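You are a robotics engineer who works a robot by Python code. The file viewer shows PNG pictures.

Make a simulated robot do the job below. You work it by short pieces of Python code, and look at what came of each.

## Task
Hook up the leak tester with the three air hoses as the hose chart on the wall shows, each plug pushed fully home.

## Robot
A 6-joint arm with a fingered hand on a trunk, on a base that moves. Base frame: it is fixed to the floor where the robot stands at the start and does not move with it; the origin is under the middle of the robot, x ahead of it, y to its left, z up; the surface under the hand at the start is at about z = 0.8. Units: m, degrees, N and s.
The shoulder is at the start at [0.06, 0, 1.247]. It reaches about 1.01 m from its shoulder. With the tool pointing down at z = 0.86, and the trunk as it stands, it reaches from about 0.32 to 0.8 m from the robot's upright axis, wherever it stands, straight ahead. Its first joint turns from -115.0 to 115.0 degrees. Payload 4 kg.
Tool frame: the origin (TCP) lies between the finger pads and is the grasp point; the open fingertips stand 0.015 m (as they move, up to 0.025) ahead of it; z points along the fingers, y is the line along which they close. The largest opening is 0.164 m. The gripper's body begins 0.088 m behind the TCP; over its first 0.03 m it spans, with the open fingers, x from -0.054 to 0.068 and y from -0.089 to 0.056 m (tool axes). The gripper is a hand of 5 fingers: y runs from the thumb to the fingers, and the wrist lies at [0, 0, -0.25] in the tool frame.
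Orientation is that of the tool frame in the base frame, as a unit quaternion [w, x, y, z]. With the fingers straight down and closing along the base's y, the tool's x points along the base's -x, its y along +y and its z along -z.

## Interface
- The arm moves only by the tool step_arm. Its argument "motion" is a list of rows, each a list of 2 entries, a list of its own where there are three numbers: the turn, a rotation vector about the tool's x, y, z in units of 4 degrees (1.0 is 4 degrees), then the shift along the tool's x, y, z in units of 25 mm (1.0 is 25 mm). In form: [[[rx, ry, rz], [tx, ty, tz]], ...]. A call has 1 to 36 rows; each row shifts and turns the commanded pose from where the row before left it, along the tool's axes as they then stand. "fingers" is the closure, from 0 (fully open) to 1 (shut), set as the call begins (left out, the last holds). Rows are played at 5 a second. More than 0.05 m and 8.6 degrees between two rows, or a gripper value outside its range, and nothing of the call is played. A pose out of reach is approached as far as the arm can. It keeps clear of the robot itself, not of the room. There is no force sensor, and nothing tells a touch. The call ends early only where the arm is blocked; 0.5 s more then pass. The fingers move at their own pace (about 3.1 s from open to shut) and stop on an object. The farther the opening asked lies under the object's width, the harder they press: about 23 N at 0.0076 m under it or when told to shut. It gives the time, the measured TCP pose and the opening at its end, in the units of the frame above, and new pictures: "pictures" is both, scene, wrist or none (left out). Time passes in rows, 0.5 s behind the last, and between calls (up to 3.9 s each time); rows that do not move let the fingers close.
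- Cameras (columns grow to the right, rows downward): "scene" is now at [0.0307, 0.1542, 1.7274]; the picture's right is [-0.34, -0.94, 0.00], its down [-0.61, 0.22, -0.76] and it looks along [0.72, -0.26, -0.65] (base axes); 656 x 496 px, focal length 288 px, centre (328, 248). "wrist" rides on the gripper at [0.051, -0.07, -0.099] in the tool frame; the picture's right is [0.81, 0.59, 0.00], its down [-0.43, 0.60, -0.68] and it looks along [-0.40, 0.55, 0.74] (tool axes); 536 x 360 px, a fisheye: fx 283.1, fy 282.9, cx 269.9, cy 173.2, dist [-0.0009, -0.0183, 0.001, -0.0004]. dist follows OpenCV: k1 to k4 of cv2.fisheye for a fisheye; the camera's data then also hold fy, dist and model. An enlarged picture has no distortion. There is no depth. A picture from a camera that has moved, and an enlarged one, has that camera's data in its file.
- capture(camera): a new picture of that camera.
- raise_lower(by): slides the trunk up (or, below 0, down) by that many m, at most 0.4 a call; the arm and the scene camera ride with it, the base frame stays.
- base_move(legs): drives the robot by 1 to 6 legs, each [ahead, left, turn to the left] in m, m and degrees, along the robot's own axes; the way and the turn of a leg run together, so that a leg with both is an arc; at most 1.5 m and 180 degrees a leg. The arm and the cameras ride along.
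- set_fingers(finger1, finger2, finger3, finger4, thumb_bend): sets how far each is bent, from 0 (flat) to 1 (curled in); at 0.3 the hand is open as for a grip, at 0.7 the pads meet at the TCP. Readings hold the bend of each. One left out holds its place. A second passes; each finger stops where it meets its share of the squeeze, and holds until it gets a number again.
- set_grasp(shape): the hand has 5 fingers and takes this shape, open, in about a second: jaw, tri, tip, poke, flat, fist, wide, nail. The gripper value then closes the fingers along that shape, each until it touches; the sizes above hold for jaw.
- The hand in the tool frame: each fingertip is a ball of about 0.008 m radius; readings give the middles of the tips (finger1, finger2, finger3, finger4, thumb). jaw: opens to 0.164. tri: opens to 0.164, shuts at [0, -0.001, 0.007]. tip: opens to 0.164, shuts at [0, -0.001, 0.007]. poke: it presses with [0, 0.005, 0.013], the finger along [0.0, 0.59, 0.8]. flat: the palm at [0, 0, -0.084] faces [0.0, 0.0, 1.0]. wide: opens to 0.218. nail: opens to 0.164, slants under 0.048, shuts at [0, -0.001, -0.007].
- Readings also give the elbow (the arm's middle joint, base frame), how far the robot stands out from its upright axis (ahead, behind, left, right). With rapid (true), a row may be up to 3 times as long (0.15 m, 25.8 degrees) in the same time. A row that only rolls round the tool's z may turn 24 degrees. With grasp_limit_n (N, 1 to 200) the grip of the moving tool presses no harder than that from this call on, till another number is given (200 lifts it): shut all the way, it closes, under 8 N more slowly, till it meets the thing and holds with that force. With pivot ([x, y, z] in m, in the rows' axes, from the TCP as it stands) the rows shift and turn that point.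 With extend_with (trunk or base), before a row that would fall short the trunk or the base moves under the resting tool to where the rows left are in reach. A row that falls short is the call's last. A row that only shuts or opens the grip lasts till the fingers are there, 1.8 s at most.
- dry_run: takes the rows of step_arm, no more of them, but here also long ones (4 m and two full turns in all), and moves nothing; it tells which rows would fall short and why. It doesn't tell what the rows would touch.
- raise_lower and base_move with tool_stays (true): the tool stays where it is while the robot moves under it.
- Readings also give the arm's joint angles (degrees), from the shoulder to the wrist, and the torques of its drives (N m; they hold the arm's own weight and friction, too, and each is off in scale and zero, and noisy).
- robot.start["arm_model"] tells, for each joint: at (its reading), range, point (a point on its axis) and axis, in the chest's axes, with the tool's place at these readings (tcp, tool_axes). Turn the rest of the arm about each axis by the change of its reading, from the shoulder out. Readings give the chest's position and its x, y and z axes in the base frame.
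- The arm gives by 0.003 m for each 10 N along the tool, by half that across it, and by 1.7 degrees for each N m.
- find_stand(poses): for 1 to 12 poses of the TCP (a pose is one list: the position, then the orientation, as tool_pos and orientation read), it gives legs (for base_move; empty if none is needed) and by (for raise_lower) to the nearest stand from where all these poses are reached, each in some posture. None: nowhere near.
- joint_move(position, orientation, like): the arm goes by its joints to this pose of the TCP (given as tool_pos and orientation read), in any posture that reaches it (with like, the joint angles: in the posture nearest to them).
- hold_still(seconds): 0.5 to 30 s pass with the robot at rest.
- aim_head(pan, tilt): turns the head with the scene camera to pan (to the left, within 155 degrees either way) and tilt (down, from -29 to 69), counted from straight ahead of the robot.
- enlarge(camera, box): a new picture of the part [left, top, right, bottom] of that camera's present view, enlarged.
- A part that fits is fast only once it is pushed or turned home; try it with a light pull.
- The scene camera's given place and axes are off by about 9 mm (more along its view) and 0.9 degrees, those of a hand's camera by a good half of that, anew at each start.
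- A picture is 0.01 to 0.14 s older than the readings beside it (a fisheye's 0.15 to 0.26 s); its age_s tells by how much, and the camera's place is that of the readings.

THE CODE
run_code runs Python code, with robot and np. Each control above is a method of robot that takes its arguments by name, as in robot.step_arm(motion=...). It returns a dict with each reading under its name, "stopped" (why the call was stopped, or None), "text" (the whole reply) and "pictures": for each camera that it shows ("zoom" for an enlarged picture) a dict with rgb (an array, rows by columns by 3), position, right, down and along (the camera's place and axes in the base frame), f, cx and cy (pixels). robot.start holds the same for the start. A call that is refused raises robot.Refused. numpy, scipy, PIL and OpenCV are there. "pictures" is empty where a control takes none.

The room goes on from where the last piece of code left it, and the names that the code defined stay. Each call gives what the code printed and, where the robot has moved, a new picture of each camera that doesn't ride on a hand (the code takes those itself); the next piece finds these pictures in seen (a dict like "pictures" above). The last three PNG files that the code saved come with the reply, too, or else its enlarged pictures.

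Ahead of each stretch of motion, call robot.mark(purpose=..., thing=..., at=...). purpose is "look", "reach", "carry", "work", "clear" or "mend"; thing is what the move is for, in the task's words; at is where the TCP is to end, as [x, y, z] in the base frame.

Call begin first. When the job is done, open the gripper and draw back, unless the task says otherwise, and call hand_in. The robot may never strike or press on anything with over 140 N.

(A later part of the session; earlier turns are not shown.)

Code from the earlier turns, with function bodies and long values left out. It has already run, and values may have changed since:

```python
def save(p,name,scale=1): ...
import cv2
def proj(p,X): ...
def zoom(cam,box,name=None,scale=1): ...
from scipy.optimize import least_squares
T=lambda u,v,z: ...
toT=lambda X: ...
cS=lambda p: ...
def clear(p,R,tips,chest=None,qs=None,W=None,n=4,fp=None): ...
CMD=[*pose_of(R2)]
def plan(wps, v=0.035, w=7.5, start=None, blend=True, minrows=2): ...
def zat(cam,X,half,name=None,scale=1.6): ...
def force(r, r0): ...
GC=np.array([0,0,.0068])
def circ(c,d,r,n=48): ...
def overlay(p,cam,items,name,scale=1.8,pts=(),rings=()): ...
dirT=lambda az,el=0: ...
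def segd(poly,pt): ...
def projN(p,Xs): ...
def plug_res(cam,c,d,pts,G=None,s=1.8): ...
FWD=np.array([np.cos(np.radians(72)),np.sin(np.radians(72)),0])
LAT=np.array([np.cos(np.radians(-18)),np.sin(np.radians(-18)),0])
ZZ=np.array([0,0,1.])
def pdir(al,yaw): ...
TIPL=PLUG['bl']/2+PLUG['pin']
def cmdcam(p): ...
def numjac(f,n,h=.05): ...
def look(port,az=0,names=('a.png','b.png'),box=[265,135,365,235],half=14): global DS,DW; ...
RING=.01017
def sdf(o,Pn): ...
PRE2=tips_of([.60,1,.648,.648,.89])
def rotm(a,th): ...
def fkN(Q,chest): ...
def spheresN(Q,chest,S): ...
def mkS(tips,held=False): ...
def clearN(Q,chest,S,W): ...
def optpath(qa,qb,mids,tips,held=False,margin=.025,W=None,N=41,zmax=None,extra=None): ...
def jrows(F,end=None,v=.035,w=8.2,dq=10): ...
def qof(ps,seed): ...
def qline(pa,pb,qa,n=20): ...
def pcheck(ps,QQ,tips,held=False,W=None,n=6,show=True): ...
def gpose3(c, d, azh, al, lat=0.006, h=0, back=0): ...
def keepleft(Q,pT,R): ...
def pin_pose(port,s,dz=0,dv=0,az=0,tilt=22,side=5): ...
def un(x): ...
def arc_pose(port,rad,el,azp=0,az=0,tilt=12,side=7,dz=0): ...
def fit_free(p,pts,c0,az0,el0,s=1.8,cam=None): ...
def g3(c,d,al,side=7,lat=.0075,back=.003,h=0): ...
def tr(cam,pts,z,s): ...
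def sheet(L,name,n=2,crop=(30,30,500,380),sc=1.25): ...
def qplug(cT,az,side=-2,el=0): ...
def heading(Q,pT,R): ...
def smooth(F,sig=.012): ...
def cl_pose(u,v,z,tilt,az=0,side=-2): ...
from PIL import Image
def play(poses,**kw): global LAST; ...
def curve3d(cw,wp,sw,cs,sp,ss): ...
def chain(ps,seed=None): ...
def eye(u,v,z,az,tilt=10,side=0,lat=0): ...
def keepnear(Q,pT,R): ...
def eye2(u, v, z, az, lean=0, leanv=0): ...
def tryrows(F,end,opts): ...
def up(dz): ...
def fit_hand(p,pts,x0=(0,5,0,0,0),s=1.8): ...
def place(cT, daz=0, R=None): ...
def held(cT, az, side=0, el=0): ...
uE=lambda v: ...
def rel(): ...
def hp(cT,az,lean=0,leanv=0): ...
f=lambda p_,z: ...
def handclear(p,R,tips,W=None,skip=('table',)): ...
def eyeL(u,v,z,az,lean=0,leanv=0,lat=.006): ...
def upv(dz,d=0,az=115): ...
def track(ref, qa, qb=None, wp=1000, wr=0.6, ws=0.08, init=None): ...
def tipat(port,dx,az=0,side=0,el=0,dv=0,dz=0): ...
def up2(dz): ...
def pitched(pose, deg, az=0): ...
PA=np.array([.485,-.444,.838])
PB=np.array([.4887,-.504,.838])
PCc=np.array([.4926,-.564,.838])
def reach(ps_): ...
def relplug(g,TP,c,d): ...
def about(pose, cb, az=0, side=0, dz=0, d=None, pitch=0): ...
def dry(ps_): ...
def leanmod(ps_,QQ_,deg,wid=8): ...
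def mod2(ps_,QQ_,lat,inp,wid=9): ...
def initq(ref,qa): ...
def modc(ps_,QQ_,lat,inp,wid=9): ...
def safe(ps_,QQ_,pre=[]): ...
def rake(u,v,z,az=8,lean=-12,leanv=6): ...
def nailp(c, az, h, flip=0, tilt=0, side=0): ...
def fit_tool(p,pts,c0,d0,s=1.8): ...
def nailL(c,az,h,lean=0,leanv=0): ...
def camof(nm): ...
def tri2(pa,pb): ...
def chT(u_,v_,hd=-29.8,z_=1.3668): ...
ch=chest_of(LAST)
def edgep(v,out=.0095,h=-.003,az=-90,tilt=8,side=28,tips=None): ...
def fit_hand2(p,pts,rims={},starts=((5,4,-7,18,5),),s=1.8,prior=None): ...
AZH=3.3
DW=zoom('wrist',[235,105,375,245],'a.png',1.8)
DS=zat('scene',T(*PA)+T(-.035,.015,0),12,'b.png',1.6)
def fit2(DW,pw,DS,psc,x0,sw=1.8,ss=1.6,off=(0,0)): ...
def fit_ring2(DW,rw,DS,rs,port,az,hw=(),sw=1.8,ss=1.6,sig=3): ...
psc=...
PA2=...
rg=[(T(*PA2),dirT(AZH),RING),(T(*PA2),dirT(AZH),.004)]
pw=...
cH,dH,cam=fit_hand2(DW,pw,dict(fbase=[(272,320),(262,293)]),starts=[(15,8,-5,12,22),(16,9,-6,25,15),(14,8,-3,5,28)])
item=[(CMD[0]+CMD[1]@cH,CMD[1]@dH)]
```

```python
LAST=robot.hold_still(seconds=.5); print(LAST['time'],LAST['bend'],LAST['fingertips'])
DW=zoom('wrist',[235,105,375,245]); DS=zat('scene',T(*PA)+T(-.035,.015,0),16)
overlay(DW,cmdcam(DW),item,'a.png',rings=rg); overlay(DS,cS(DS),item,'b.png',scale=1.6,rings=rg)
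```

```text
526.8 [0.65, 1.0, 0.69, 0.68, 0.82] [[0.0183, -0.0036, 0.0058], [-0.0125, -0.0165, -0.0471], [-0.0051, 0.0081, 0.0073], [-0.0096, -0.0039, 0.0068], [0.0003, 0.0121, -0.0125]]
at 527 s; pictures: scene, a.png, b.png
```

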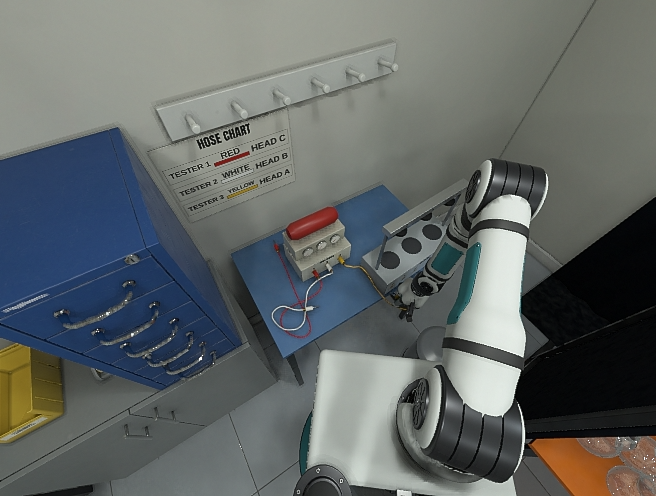

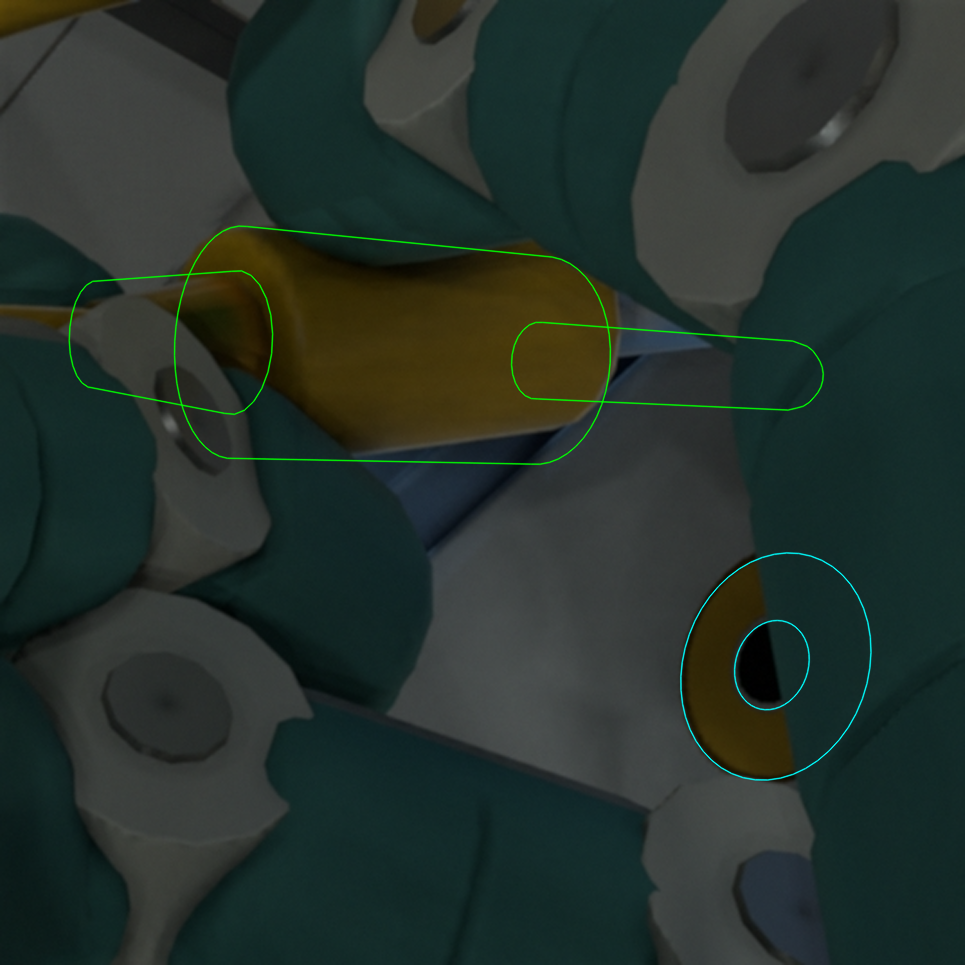

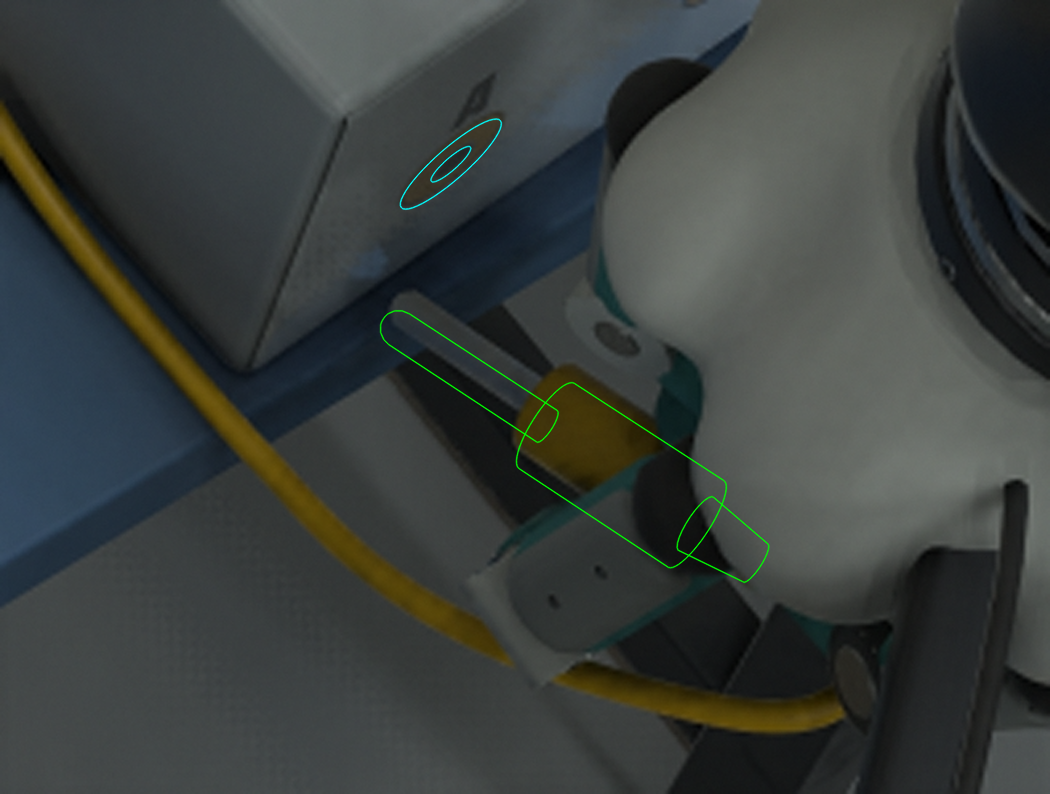

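```python
def snap(k,box=[235,105,375,245]):
    a=zoom('wrist',box); b=zat('scene',T(*PA)+T(-.035,.015,0),16); return a,b
def strip(pairs,name):
    rows=[np.concatenate([cv2.resize(np.asarray(a['rgb']).astype(np.uint8),(480,480),interpolation=cv2.INTER_AREA),cv2.resize(np.asarray(b['rgb']).astype(np.uint8),(635,480),interpolation=cv2.INTER_AREA)],1) for a,b in pairs]
    im=np.concatenate(rows,0); Image.fromarray((255*(im/255.)**.7).astype(np.uint8)).save(name)
r=play([tuple(CMD)],grasp_limit_n=6); print(r['bend'],r['fingertips']); s1=snap(1)
LAST=robot.hold_still(seconds=.5); print(LAST['bend'],LAST['fingertips']); s2=snap(2)
strip([s1,s2],'a.png')
```

```text
t 528.1 stop None T [ 0.4195 -0.4444  0.8382] err(mm,T) [ 1.9 -0.9  0.3] rot [ 0.1  0.  -0. ] w 0.0179 q [12.2, 64.0, 0.0, 112.9, -68.4, -9.5, 34.3] tau [1.19, -21.79, 2.04, -2.76, 0.17, -0.12, -0.24]
[0.64, 1.0, 0.68, 0.68, 0.81] [[0.0173, -0.0056, 0.0068], [-0.0125, -0.0165, -0.0471], [-0.0071, 0.0103, 0.0072], [-0.0096, -0.0039, 0.0068], [0.0004, 0.0108, -0.0132]]
[0.66, 1.0, 0.67, 0.68, 0.84] [[0.0168, -0.0039, 0.0066], [-0.0125, -0.0165, -0.0471], [-0.0079, 0.0111, 0.0078], [-0.0096, -0.0039, 0.0068], [0.0002, 0.0118, -0.0125]]
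at 529 s; pictures: scene, a.png
```

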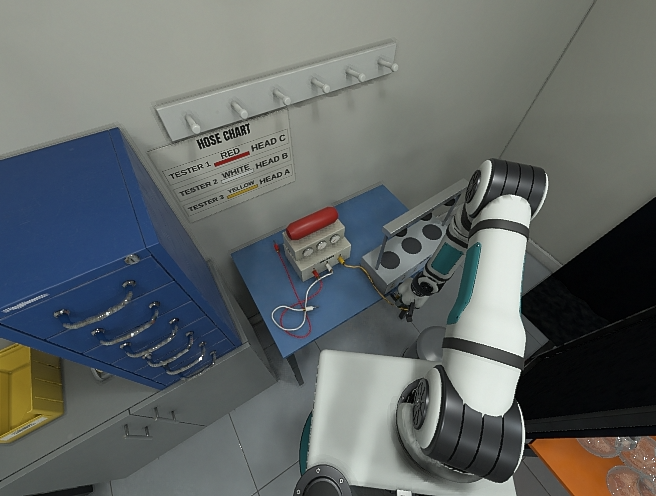

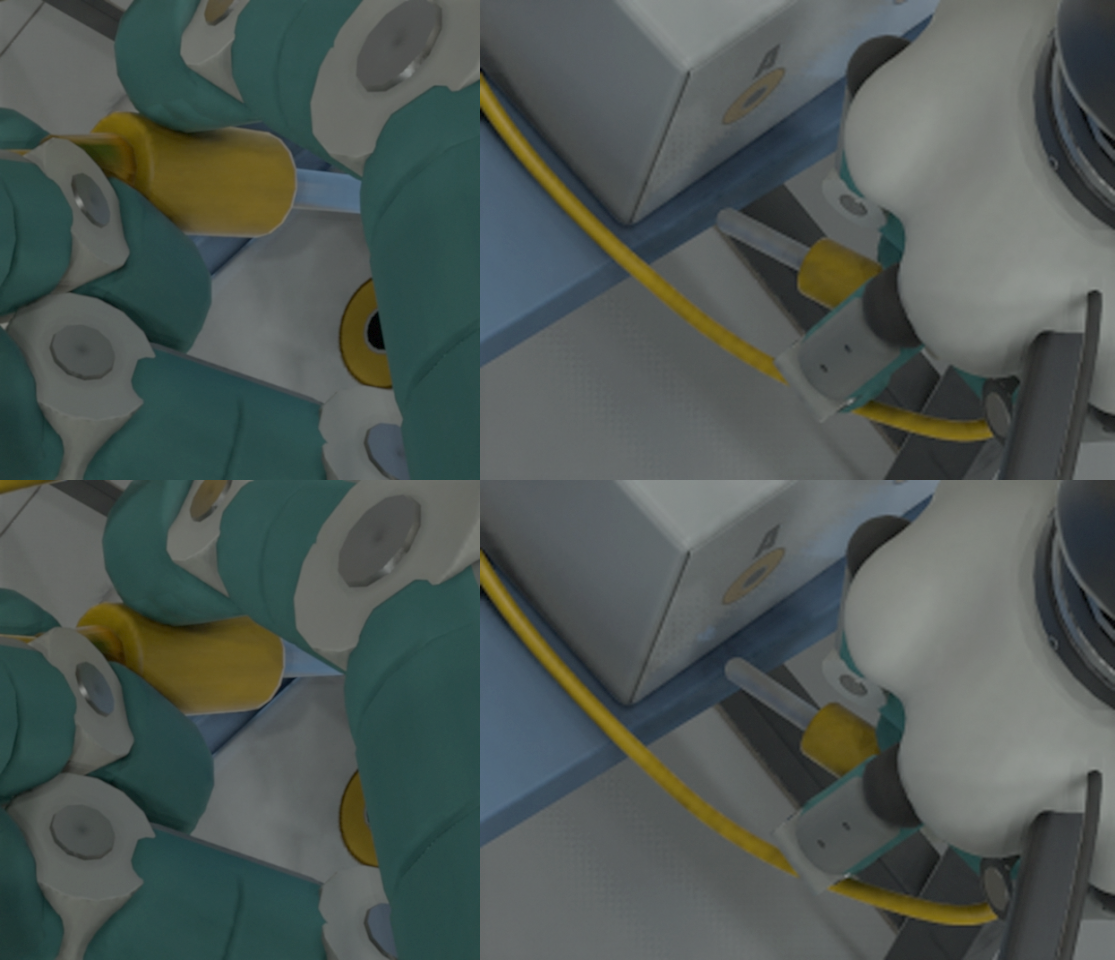

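```python
LAST=robot.set_fingers(thumb_bend=.835); print(LAST['bend'],LAST['fingertips']); s1=snap(1)
LAST=robot.hold_still(seconds=.5); print(LAST['bend'],LAST['fingertips']); s2=snap(2)
strip([s1,s2],'a.png')
```

```text
[0.66, 1.0, 0.68, 0.68, 0.82] [[0.0161, -0.005, 0.0068], [-0.0125, -0.0165, -0.0471], [-0.0068, 0.0099, 0.0081], [-0.0096, -0.0039, 0.0068], [-0.0003, 0.0144, -0.0161]]
[0.66, 1.0, 0.68, 0.68, 0.85] [[0.0161, -0.005, 0.0068], [-0.0125, -0.0165, -0.0471], [-0.0068, 0.0099, 0.0081], [-0.0096, -0.0039, 0.0068], [-0.0003, 0.0144, -0.0161]]
at 531 s; pictures: scene, a.png
```

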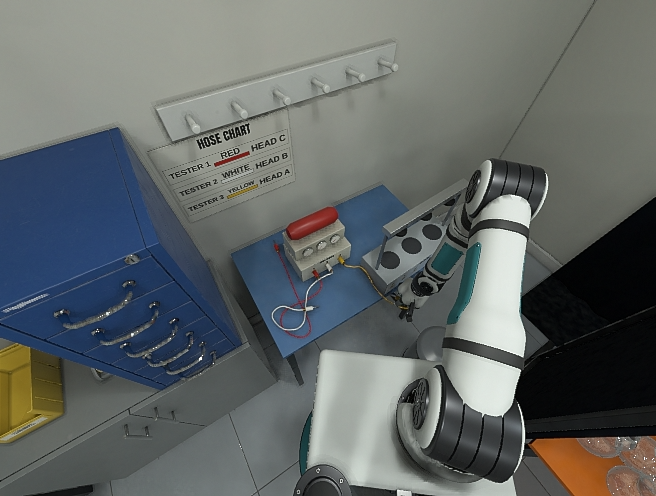

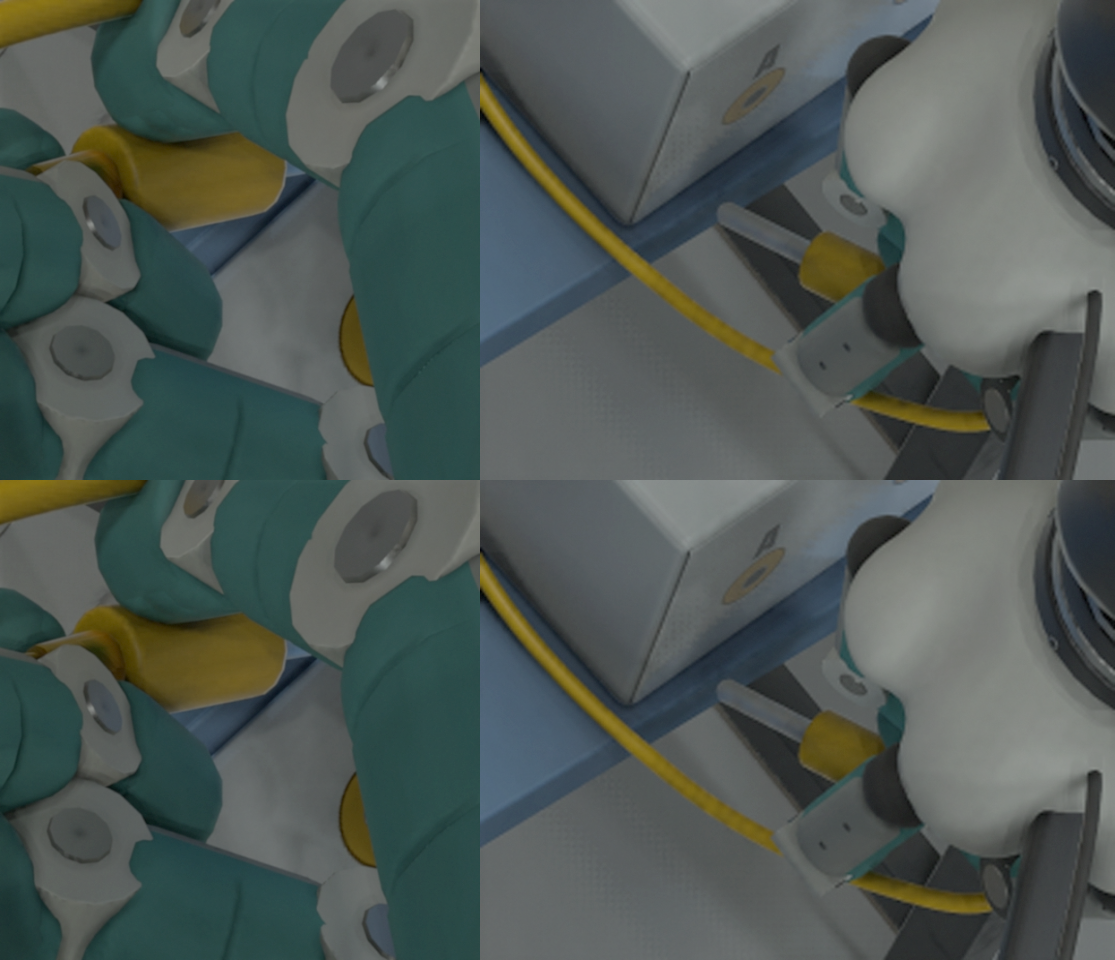

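```python
DW,DS=s2
def gam(p,name,scale,g=.7):
    im=(255*(np.asarray(p['rgb'])/255.)**g).astype(np.uint8); Image.fromarray(cv2.resize(im,None,fx=scale,fy=scale,interpolation=cv2.INTER_CUBIC)).save(name)
gam(DW,'a.png',1.8); gam(DS,'b.png',1.6)
```

```text
at 531 s; pictures: a.png, b.png
```

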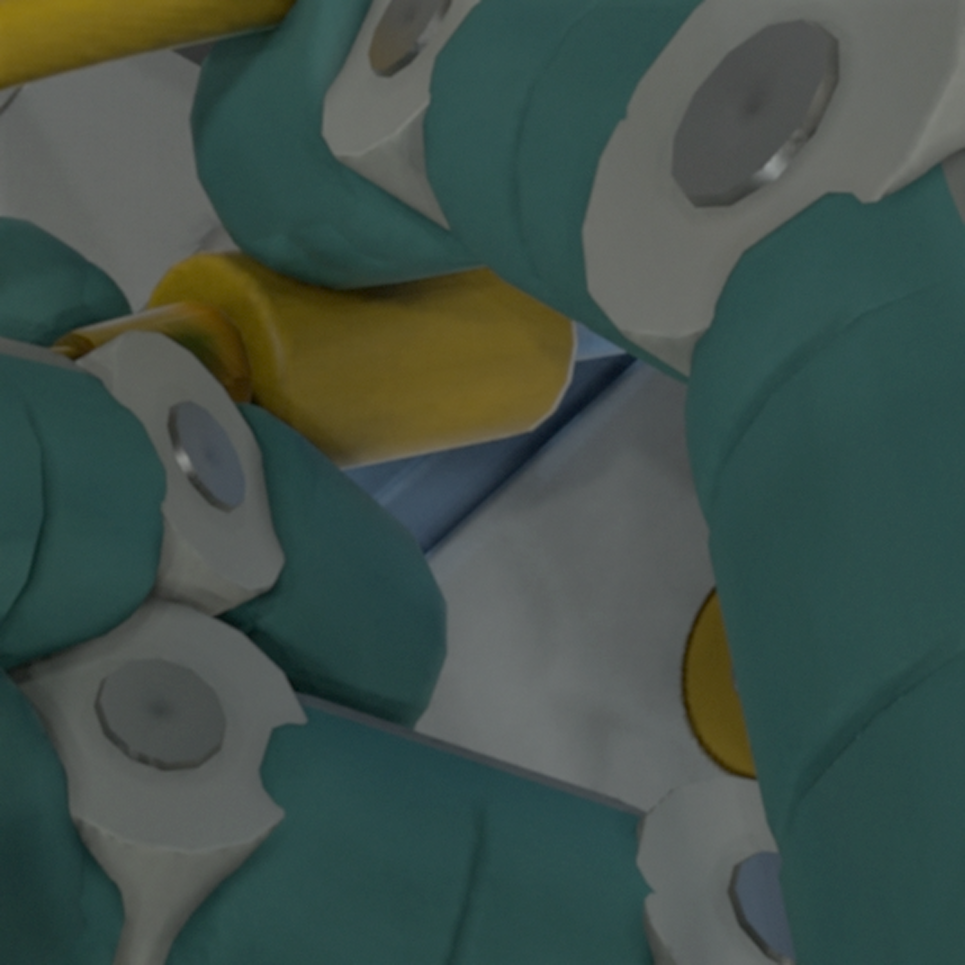

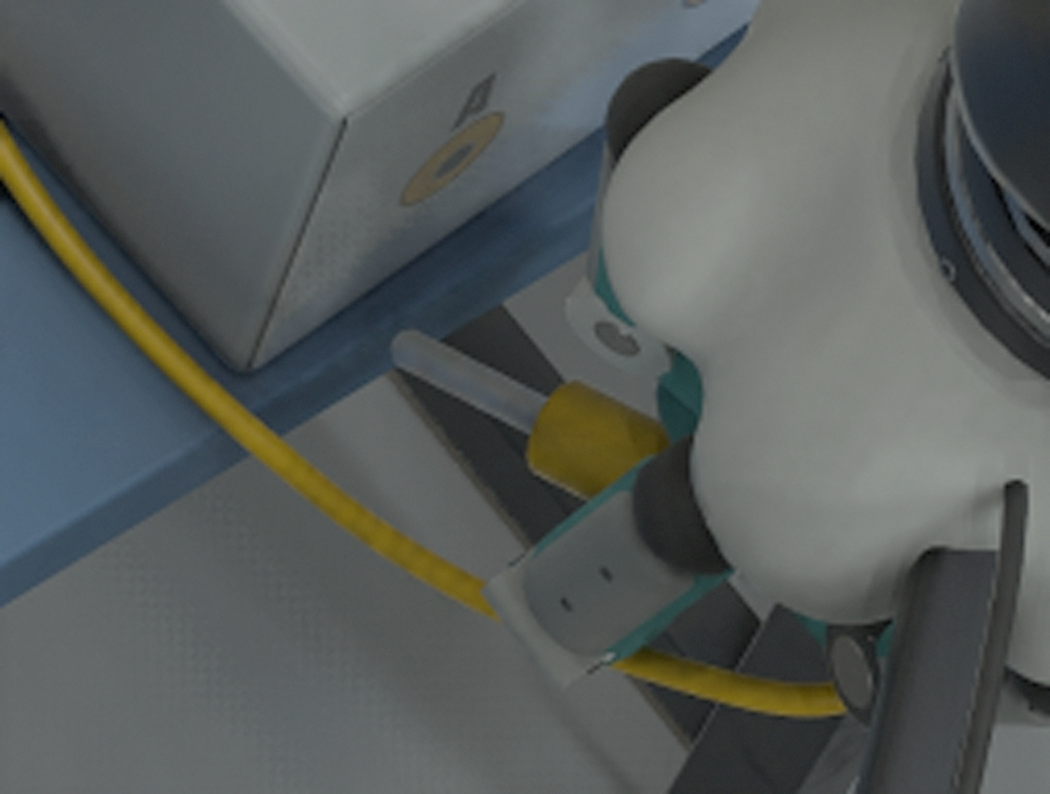

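```python
pw=dict(bar=[(210,251),(180,264),(155,295),(235,250),(574,325),(574,365),(560,402),(535,429),(450,446),(360,465)],pin=[(585,359),(620,354)],fer=[(85,327),(130,315),(170,305)])
psc=dict(bar=[(578,381),(620,401),(655,419),(545,410),(530,445),(531,468),(580,496)],pin=[(410,330),(392,345),(400,368),(460,399),(522,430),(470,358),(540,394)])
c_w,d_w,cam=fit_hand2(DW,pw,dict(fbase=[(248,370),(228,322)]),starts=[(13,7,0,30,12),(13,7,2,20,20)])
cH,dH=fit2(DW,pw,DS,psc,[12,7,2,30,12],off=(1,-2)); rel()
item=[(CMD[0]+CMD[1]@cH,CMD[1]@dH)]
overlay(DW,cmdcam(DW),item,'a.png',rings=rg); overlay(DS,cS(DS),item,'b.png',scale=1.6,rings=rg); print(toT(item[0][0]),toT(item[0][1]))
```

```text
[12.   5.1  2.8 30.7 15. ] cost 4.8
[12.   5.1  2.8 30.7 15. ] cost 4.8
maxres 2.4
fwd,left,out,alpha,yaw,px [11.8  5.6  2.1 32.4 12.5  0.7 -8.9] sd [0.4 0.4 0.6 0.5 0.6 1.1 1.4] maxres 1.7
0 axial -8.2 lat 13.1 out 2.2 dist 14.1
2 axial -7.4 lat -13.5 out 3.0 dist 13.9
3 axial -19.3 lat -9.3 out 7.9 dist 12.5
4 axial -13.8 lat -7.3 out -17.8 dist 23.4
[ 0.4307 -0.4374  0.8314] [ 0.8992  0.2555 -0.3552]
at 531 s; pictures: a.png, b.png
```

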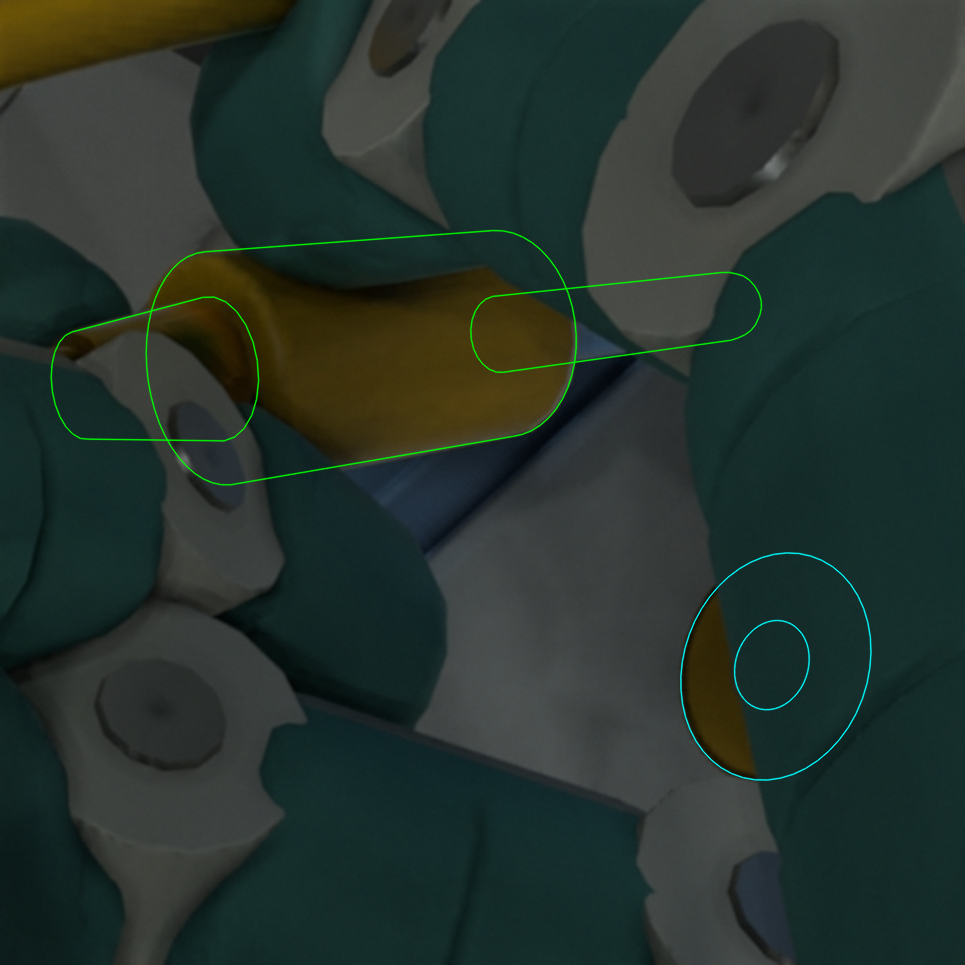

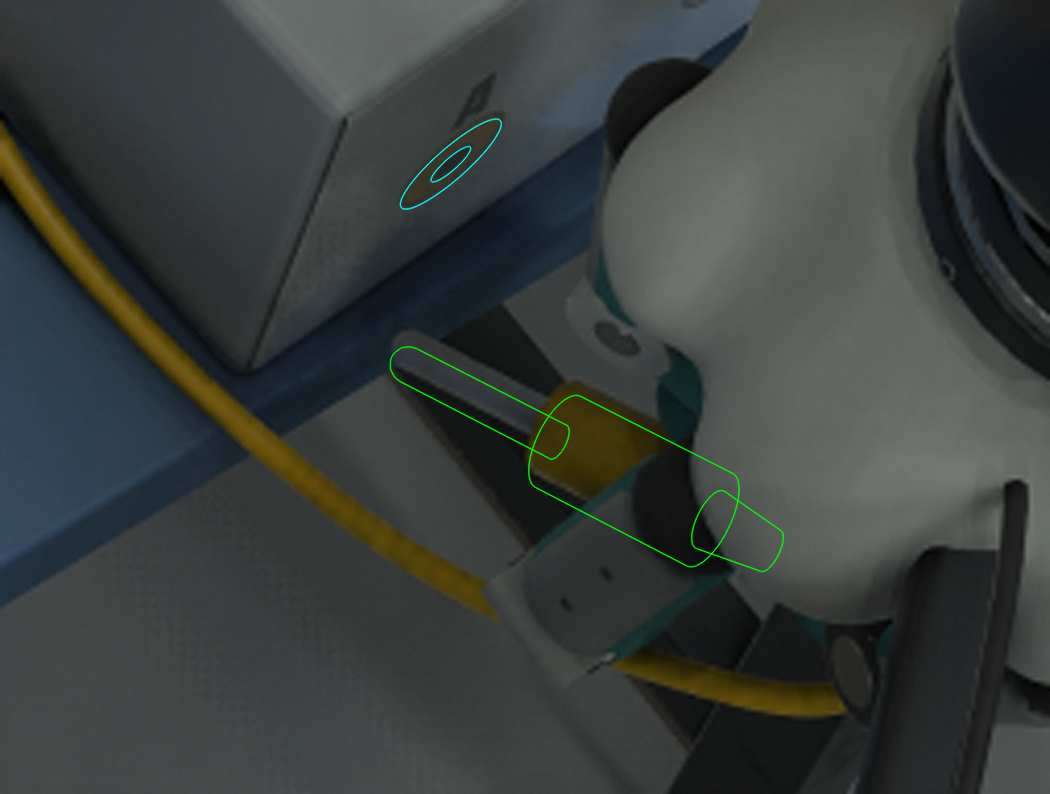

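```python
cH=GC+(11.9*FWD+5.4*LAT+2.4*ZZ)/1000; dH=pdir(31.7,13.5)
HT=[np.array(t) for t in LAST['fingertips']]; HT[1]=np.array(PRE2[1])
pre=tipat(PA2,-.007,AZH,0)
tipnow=toT(CMD[0]+CMD[1]@(cH+dH*TIPL)); print('tip now',tipnow-PA2)
ref=plan([tipat(PA2,-.012,AZH+4,0,el=-7,dv=.006,dz=-.006),pre],v=.008,w=4); QQ=chain(ref); ok=pcheck(ref,QQ,HT,held=True,show=False); print(QQ[::2].round(0))
for dx in(.012,.02,.03): print(dx,clear(*tipat(PA2,dx,AZH,0),HT,ch,QQ[-1],n=5)[2])
if ok:
    r=play(ref+[ref[-1]]*2); print(r['bend'],r['fingertips'])
    DW,DS=snap(0); item=[(CMD[0]+CMD[1]@cH,CMD[1]@dH)]
    overlay(DW,cmdcam(DW),item,'a.png',rings=rg); overlay(DS,cS(DS),item,'b.png',scale=1.6,rings=rg)
```

```text
tip now [-0.0152  0.0192 -0.0204]
9 rows [('plug/head', (9, 8)), ('plug/table', (18, 0)), ('plug/discA', (66, 8)), ('plug/postL', (91, 8)), ('wrist/padA', (117, 0)), ('fore/bar', (132, 0))]
qmin [ 13.  64.   0. 113. -66. -32.  28.] qmax [ 23.  69.   0. 115. -59. -10.  32.]
every row is in reach
[[ 13.  64.   0. 113. -66. -10.  32.]
 [ 16.  65.   0. 114. -64. -16.  31.]
 [ 19.  66.   0. 114. -64. -22.  32.]
 [ 22.  68.   0. 115. -61. -29.  30.]
 [ 23.  69.   0. 115. -59. -32.  28.]]
0.012 [('f3/head', 33), ('f1/head', 33), ('f2/head', 37), ('f3/table', 37), ('f5/head', 39)]
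0.02 [('f3/head', 25), ('f1/head', 25), ('f2/head', 29), ('f5/head', 31), ('f3/table', 32)]
0.03 [('f3/head', 15), ('f1/head', 15), ('f2/head', 19), ('f5/head', 21), ('f4/head', 27)]
t 532.8 stop None T [ 0.4196 -0.4514  0.8363] err(mm,T) [ 0.5 -0.7 -1.7] rot [-0.1 -0.1 -0.3] w 0.0183 q [23.0, 68.7, 0.0, 114.8, -58.8, -32.6, 27.9] tau [1.25, -21.11, 2.05, -1.89, 0.02, -0.53, -0.19]
[0.66, 1.0, 0.68, 0.68, 0.83] [[0.0161, -0.005, 0.0068], [-0.0117, -0.0169, -0.0479], [-0.0068, 0.0099, 0.0081], [-0.0096, -0.0039, 0.0068], [-0.0003, 0.0144, -0.0161]]
at 533 s; pictures: scene, a.png, b.png
```

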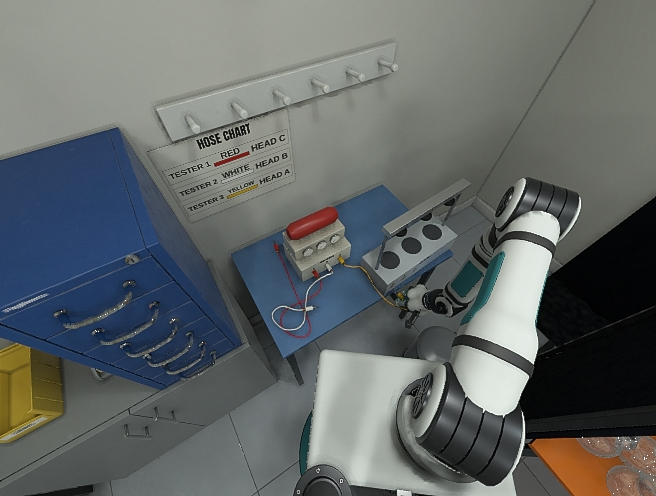

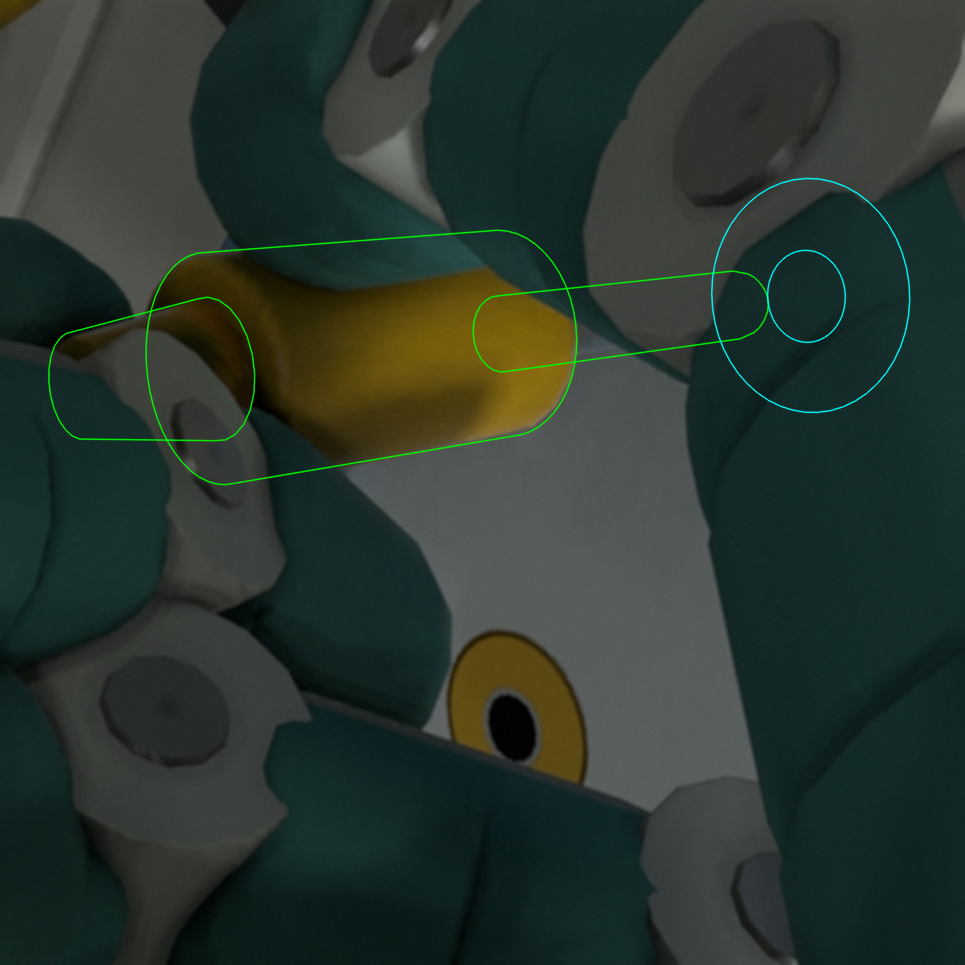

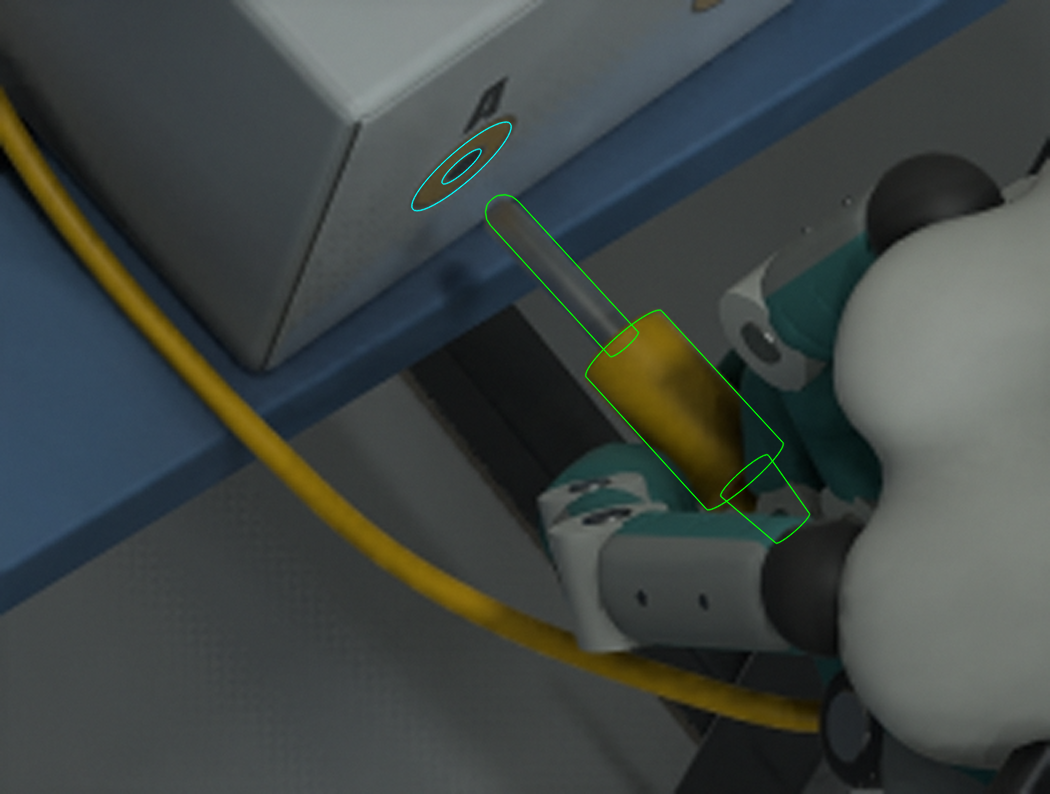

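```python
import inspect
import linecache
codes={k:''.join(v[2]) for k,v in linecache.cache.items() if len(v)==4 and k.startswith('code')}
for k in [364,365,366,367]:
    print('-----',k); print(codes['code%d'%k][:1500])
look(PA2,AZH,box=[235,105,375,245])
pw=robot.capture(camera='wrist')['pictures']['wrist']; save(pw,'c.png',2)
print(LAST['bend'], toT(CMD[0]), PA2)
```

```text
----- 364
cH=GC+(11.9*FWD+5.4*LAT+2.4*ZZ)/1000; dH=pdir(31.7,13.5)
HT=[np.array(t) for t in LAST['fingertips']]; HT[1]=np.array(PRE2[1])
pre=tipat(PA2,-.007,AZH,0)
tipnow=toT(CMD[0]+CMD[1]@(cH+dH*TIPL)); print('tip now',tipnow-PA2)
ref=plan([tipat(PA2,-.012,AZH+4,0,el=-7,dv=.006,dz=-.006),pre],v=.008,w=4); QQ=chain(ref); ok=pcheck(ref,QQ,HT,held=True,show=False); print(QQ[::2].round(0))
for dx in(.012,.02,.03): print(dx,clear(*tipat(PA2,dx,AZH,0),HT,ch,QQ[-1],n=5)[2])
if ok:
    r=play(ref+[ref[-1]]*2); print(r['bend'],r['fingertips'])
    DW,DS=snap(0); item=[(CMD[0]+CMD[1]@cH,CMD[1]@dH)]
    overlay(DW,cmdcam(DW),item,'a.png',rings=rg); overlay(DS,cS(DS),item,'b.png',scale=1.6,rings=rg)
----- 365
import inspect
for n in ['tipat','held','pin_pose','play','go','plan','force','zoom','zat','snap','pitched','about','look','overlay','safe','track','initq','clear','pcheck']:
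    try:
        print(inspect.getsource(globals()[n]))
    except Exception as e:
        print(n,e)
print(list(codes.keys())[-6:])

----- 366
for n in ['tipat','held','report','tips_of','rel','edgep','eye','g3','up']:
    try:
        print(inspect.getsource(globals()[n]))
    except Exception as e:
        print(n,e)
for k in list(codes.keys())[-3:]:
    print('#####',k); print(codes[k])
ks=[k for k in codes if 'pin_pose(' in codes[k]]
print(ks)

----- 367
import linecache
codes={k:''.join(v[2]) for k,v in linecache.cache.items() if len(v)==4 and k.startswith('code')}
[0.66, 1.0, 0.68, 0.68, 0.83] [ 0.4191 -0.4507  0.838 ] [ 0.4852 -0.4449  0.8367]
at 533 s; pictures: a.png, b.png, c.png
```

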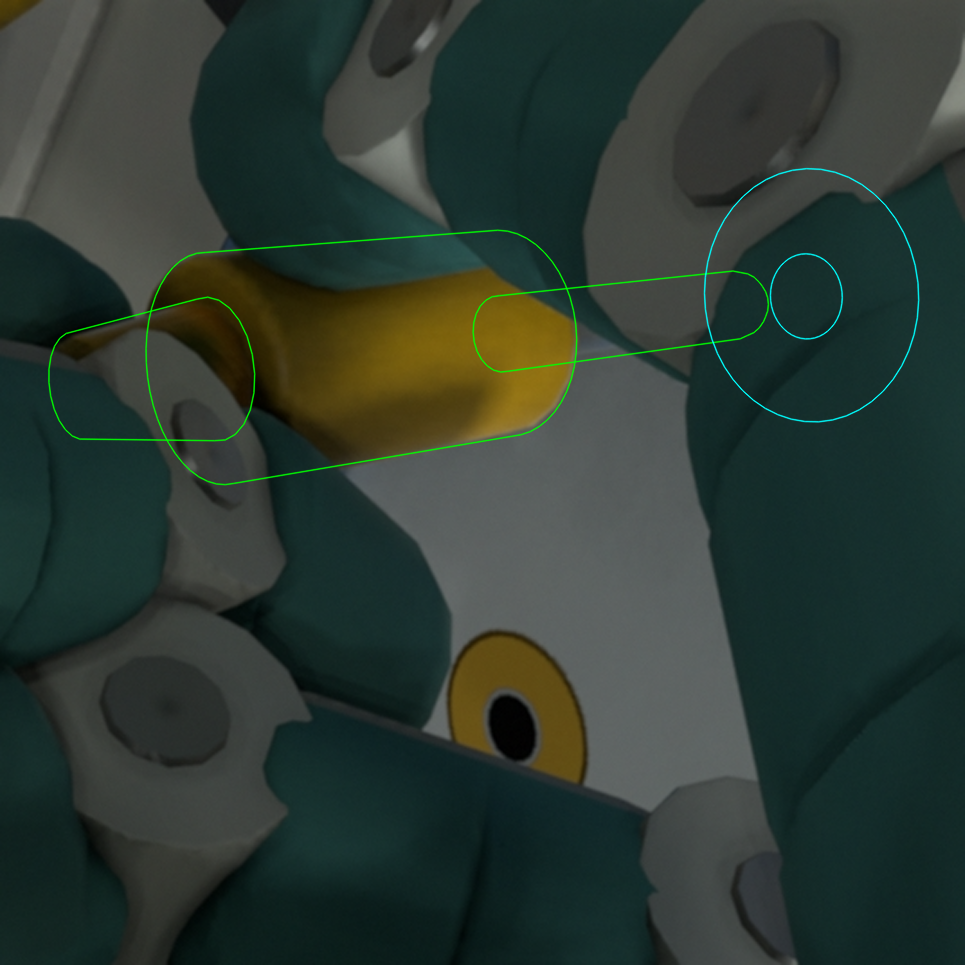

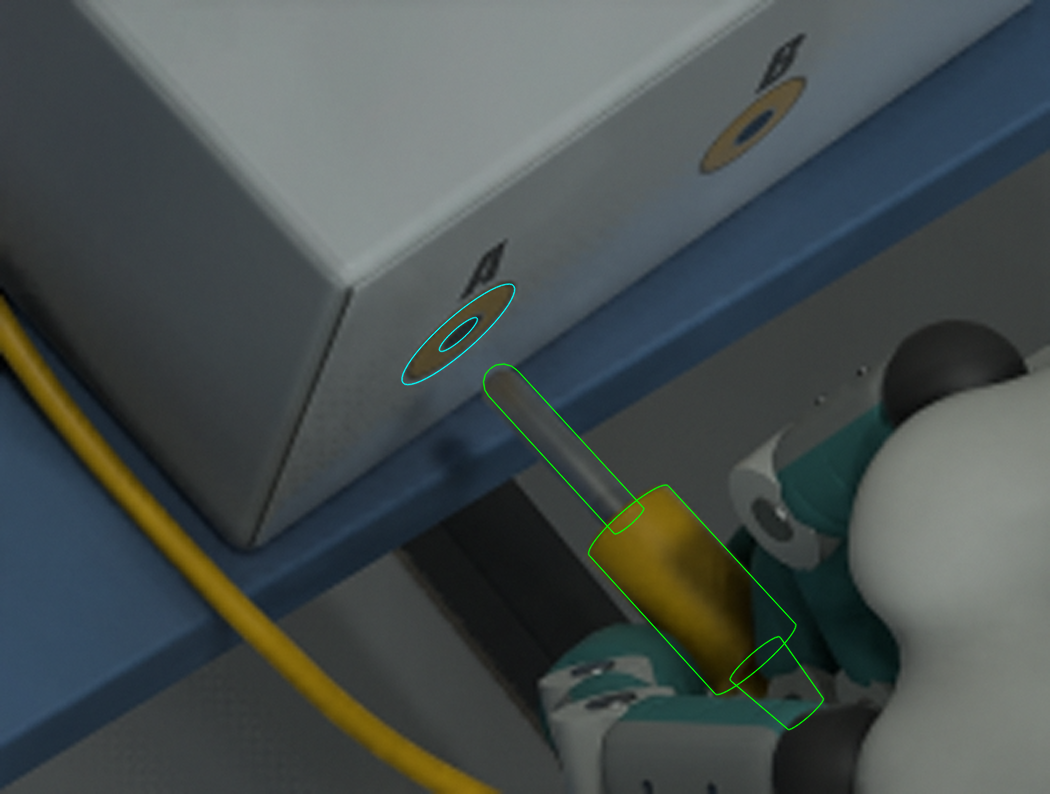

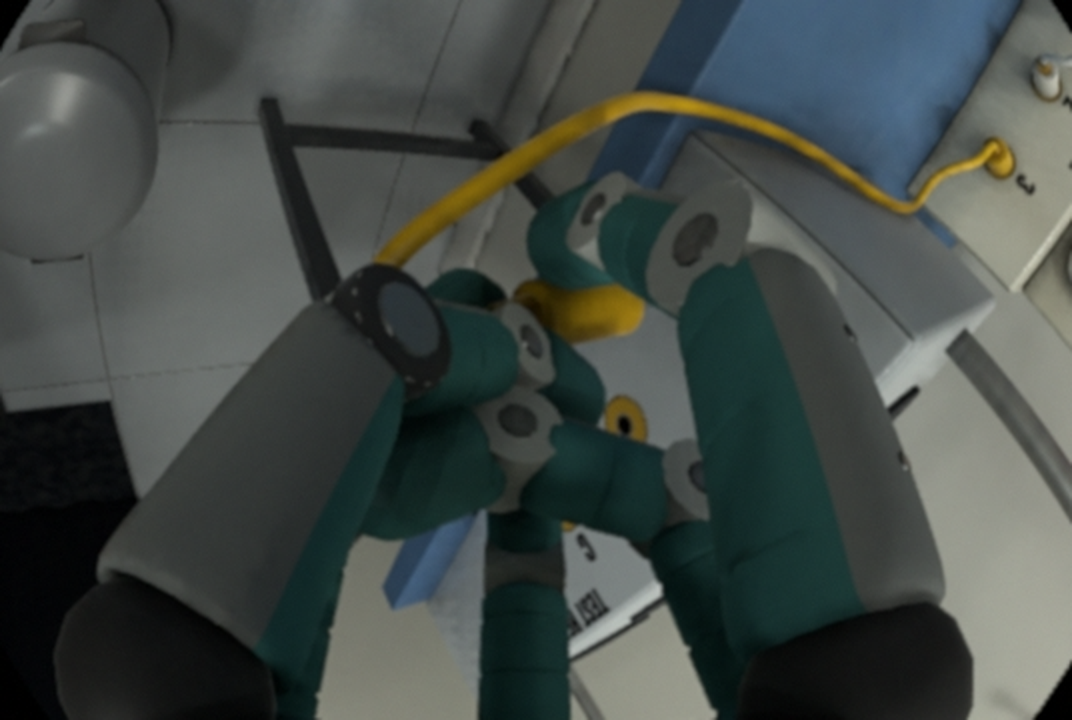

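```python
print(PA,PA2,PB,PCc)
PB2=PA2+toT(dirT(AZH-90))*.06
cam=cmdcam(DW)
ring=[(500,631),(465,650),(450,695),(545,650),(575,700),(586,750)]
def f(x):
    Xp=T(*(PB2+x/1000)); poly=projN(cam,circ(Xp,dirT(AZH),RING,72))
    return np.r_[[segd(poly,(np.array(pt)+.5)/1.8-.5) for pt in ring],(proj(cam,Xp)-((np.array([513,727])+.5)/1.8-.5))*2,x/np.array([1.,2,2])]
sol=least_squares(f,[0,0,0],jac=numjac(f,3)); print(sol.x,sol.fun.round(1))
overlay(DW,cam,[],'a.png',rings=[(T(*PB2),dirT(AZH),RING),(T(*PB2),dirT(AZH),.0037)])
print(toT(cam['position'] if isinstance(cam,dict) else cam[0]))
```

```text
[ 0.485 -0.444  0.838] [ 0.4852 -0.4449  0.8367] [ 0.4887 -0.504   0.838 ] [ 0.4926 -0.564   0.838 ]
[-0.2258  0.5206  2.401 ] [-0.9  0.1  0.7 -1.3  0.2 -0.6  1.  -0.9 -0.2  0.3  1.2]
[ 0.3472 -0.3798  0.9034]
at 533 s; pictures: a.png
```

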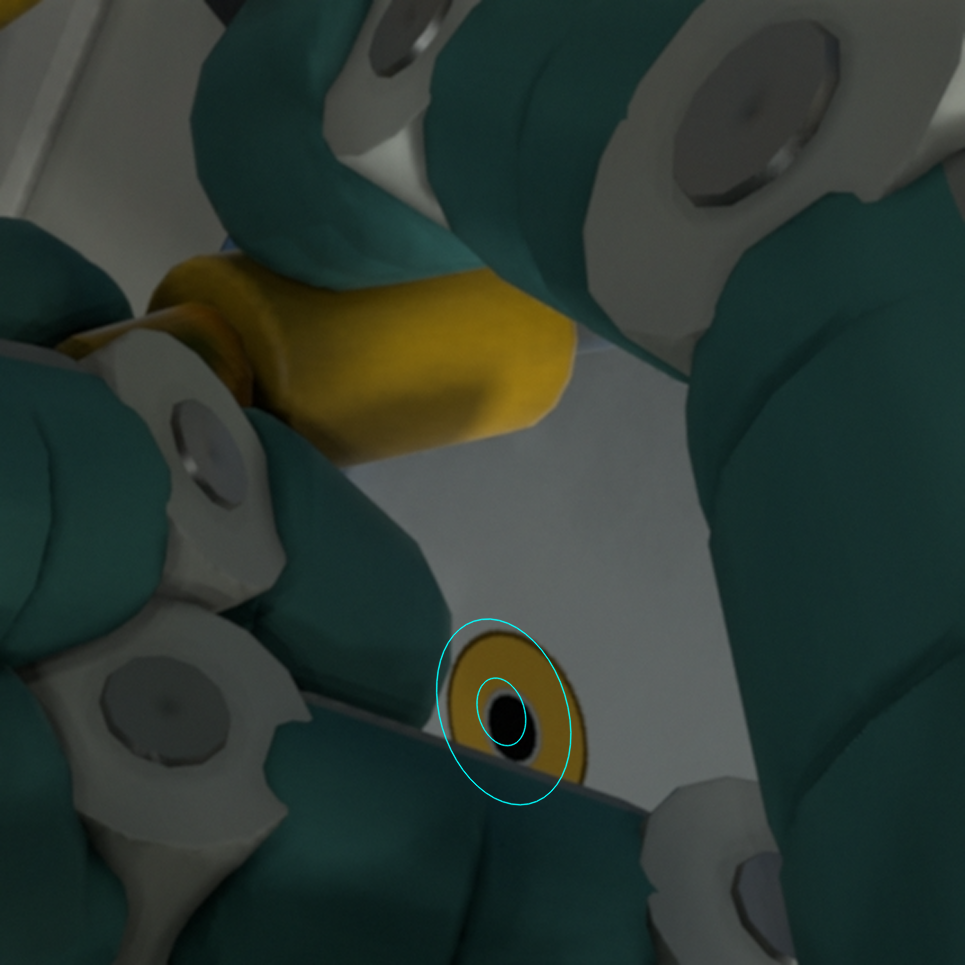

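```python
PA3=PA2+np.array([0,.0003,.002])
r0=LAST
robot.mark(purpose='work',thing='yellow hose plug into test head port A',at=tipat(PA3,.012,AZH,0)[0].tolist())
ps=[tipat(PA3,dx,AZH,0,dz=dz) for dx,dz in [(-.006,-.001),(-.0045,0),(-.003,0),(-.0015,0),(0,0),(.0015,0),(.003,0),(.0045,0),(.006,0),(.006,0)]]
r=play(ps); print(r['bend'],r['fingertips'],force(r,r0))
look(PA3,AZH,box=[235,105,375,245])
```

```text
t 534.9 stop None T [ 0.434  -0.4499  0.8407] err(mm,T) [ 1.9 -0.3  0.7] rot [ 0.  -0.1 -0.2] w 0.0187 q [21.1, 68.4, 0.0, 114.1, -58.2, -32.1, 29.4] tau [1.09, -20.92, 1.99, -2.01, 0.16, -0.48, -0.21]
[0.66, 1.0, 0.68, 0.68, 0.85] [[0.0154, -0.0055, 0.0066], [-0.0128, -0.0164, -0.0462], [-0.0068, 0.0099, 0.0081], [-0.0096, -0.0039, 0.0068], [-0.0003, 0.0144, -0.0161]] [ 0.5 -0.4 -1.3]
at 535 s; pictures: scene, a.png, b.png
```

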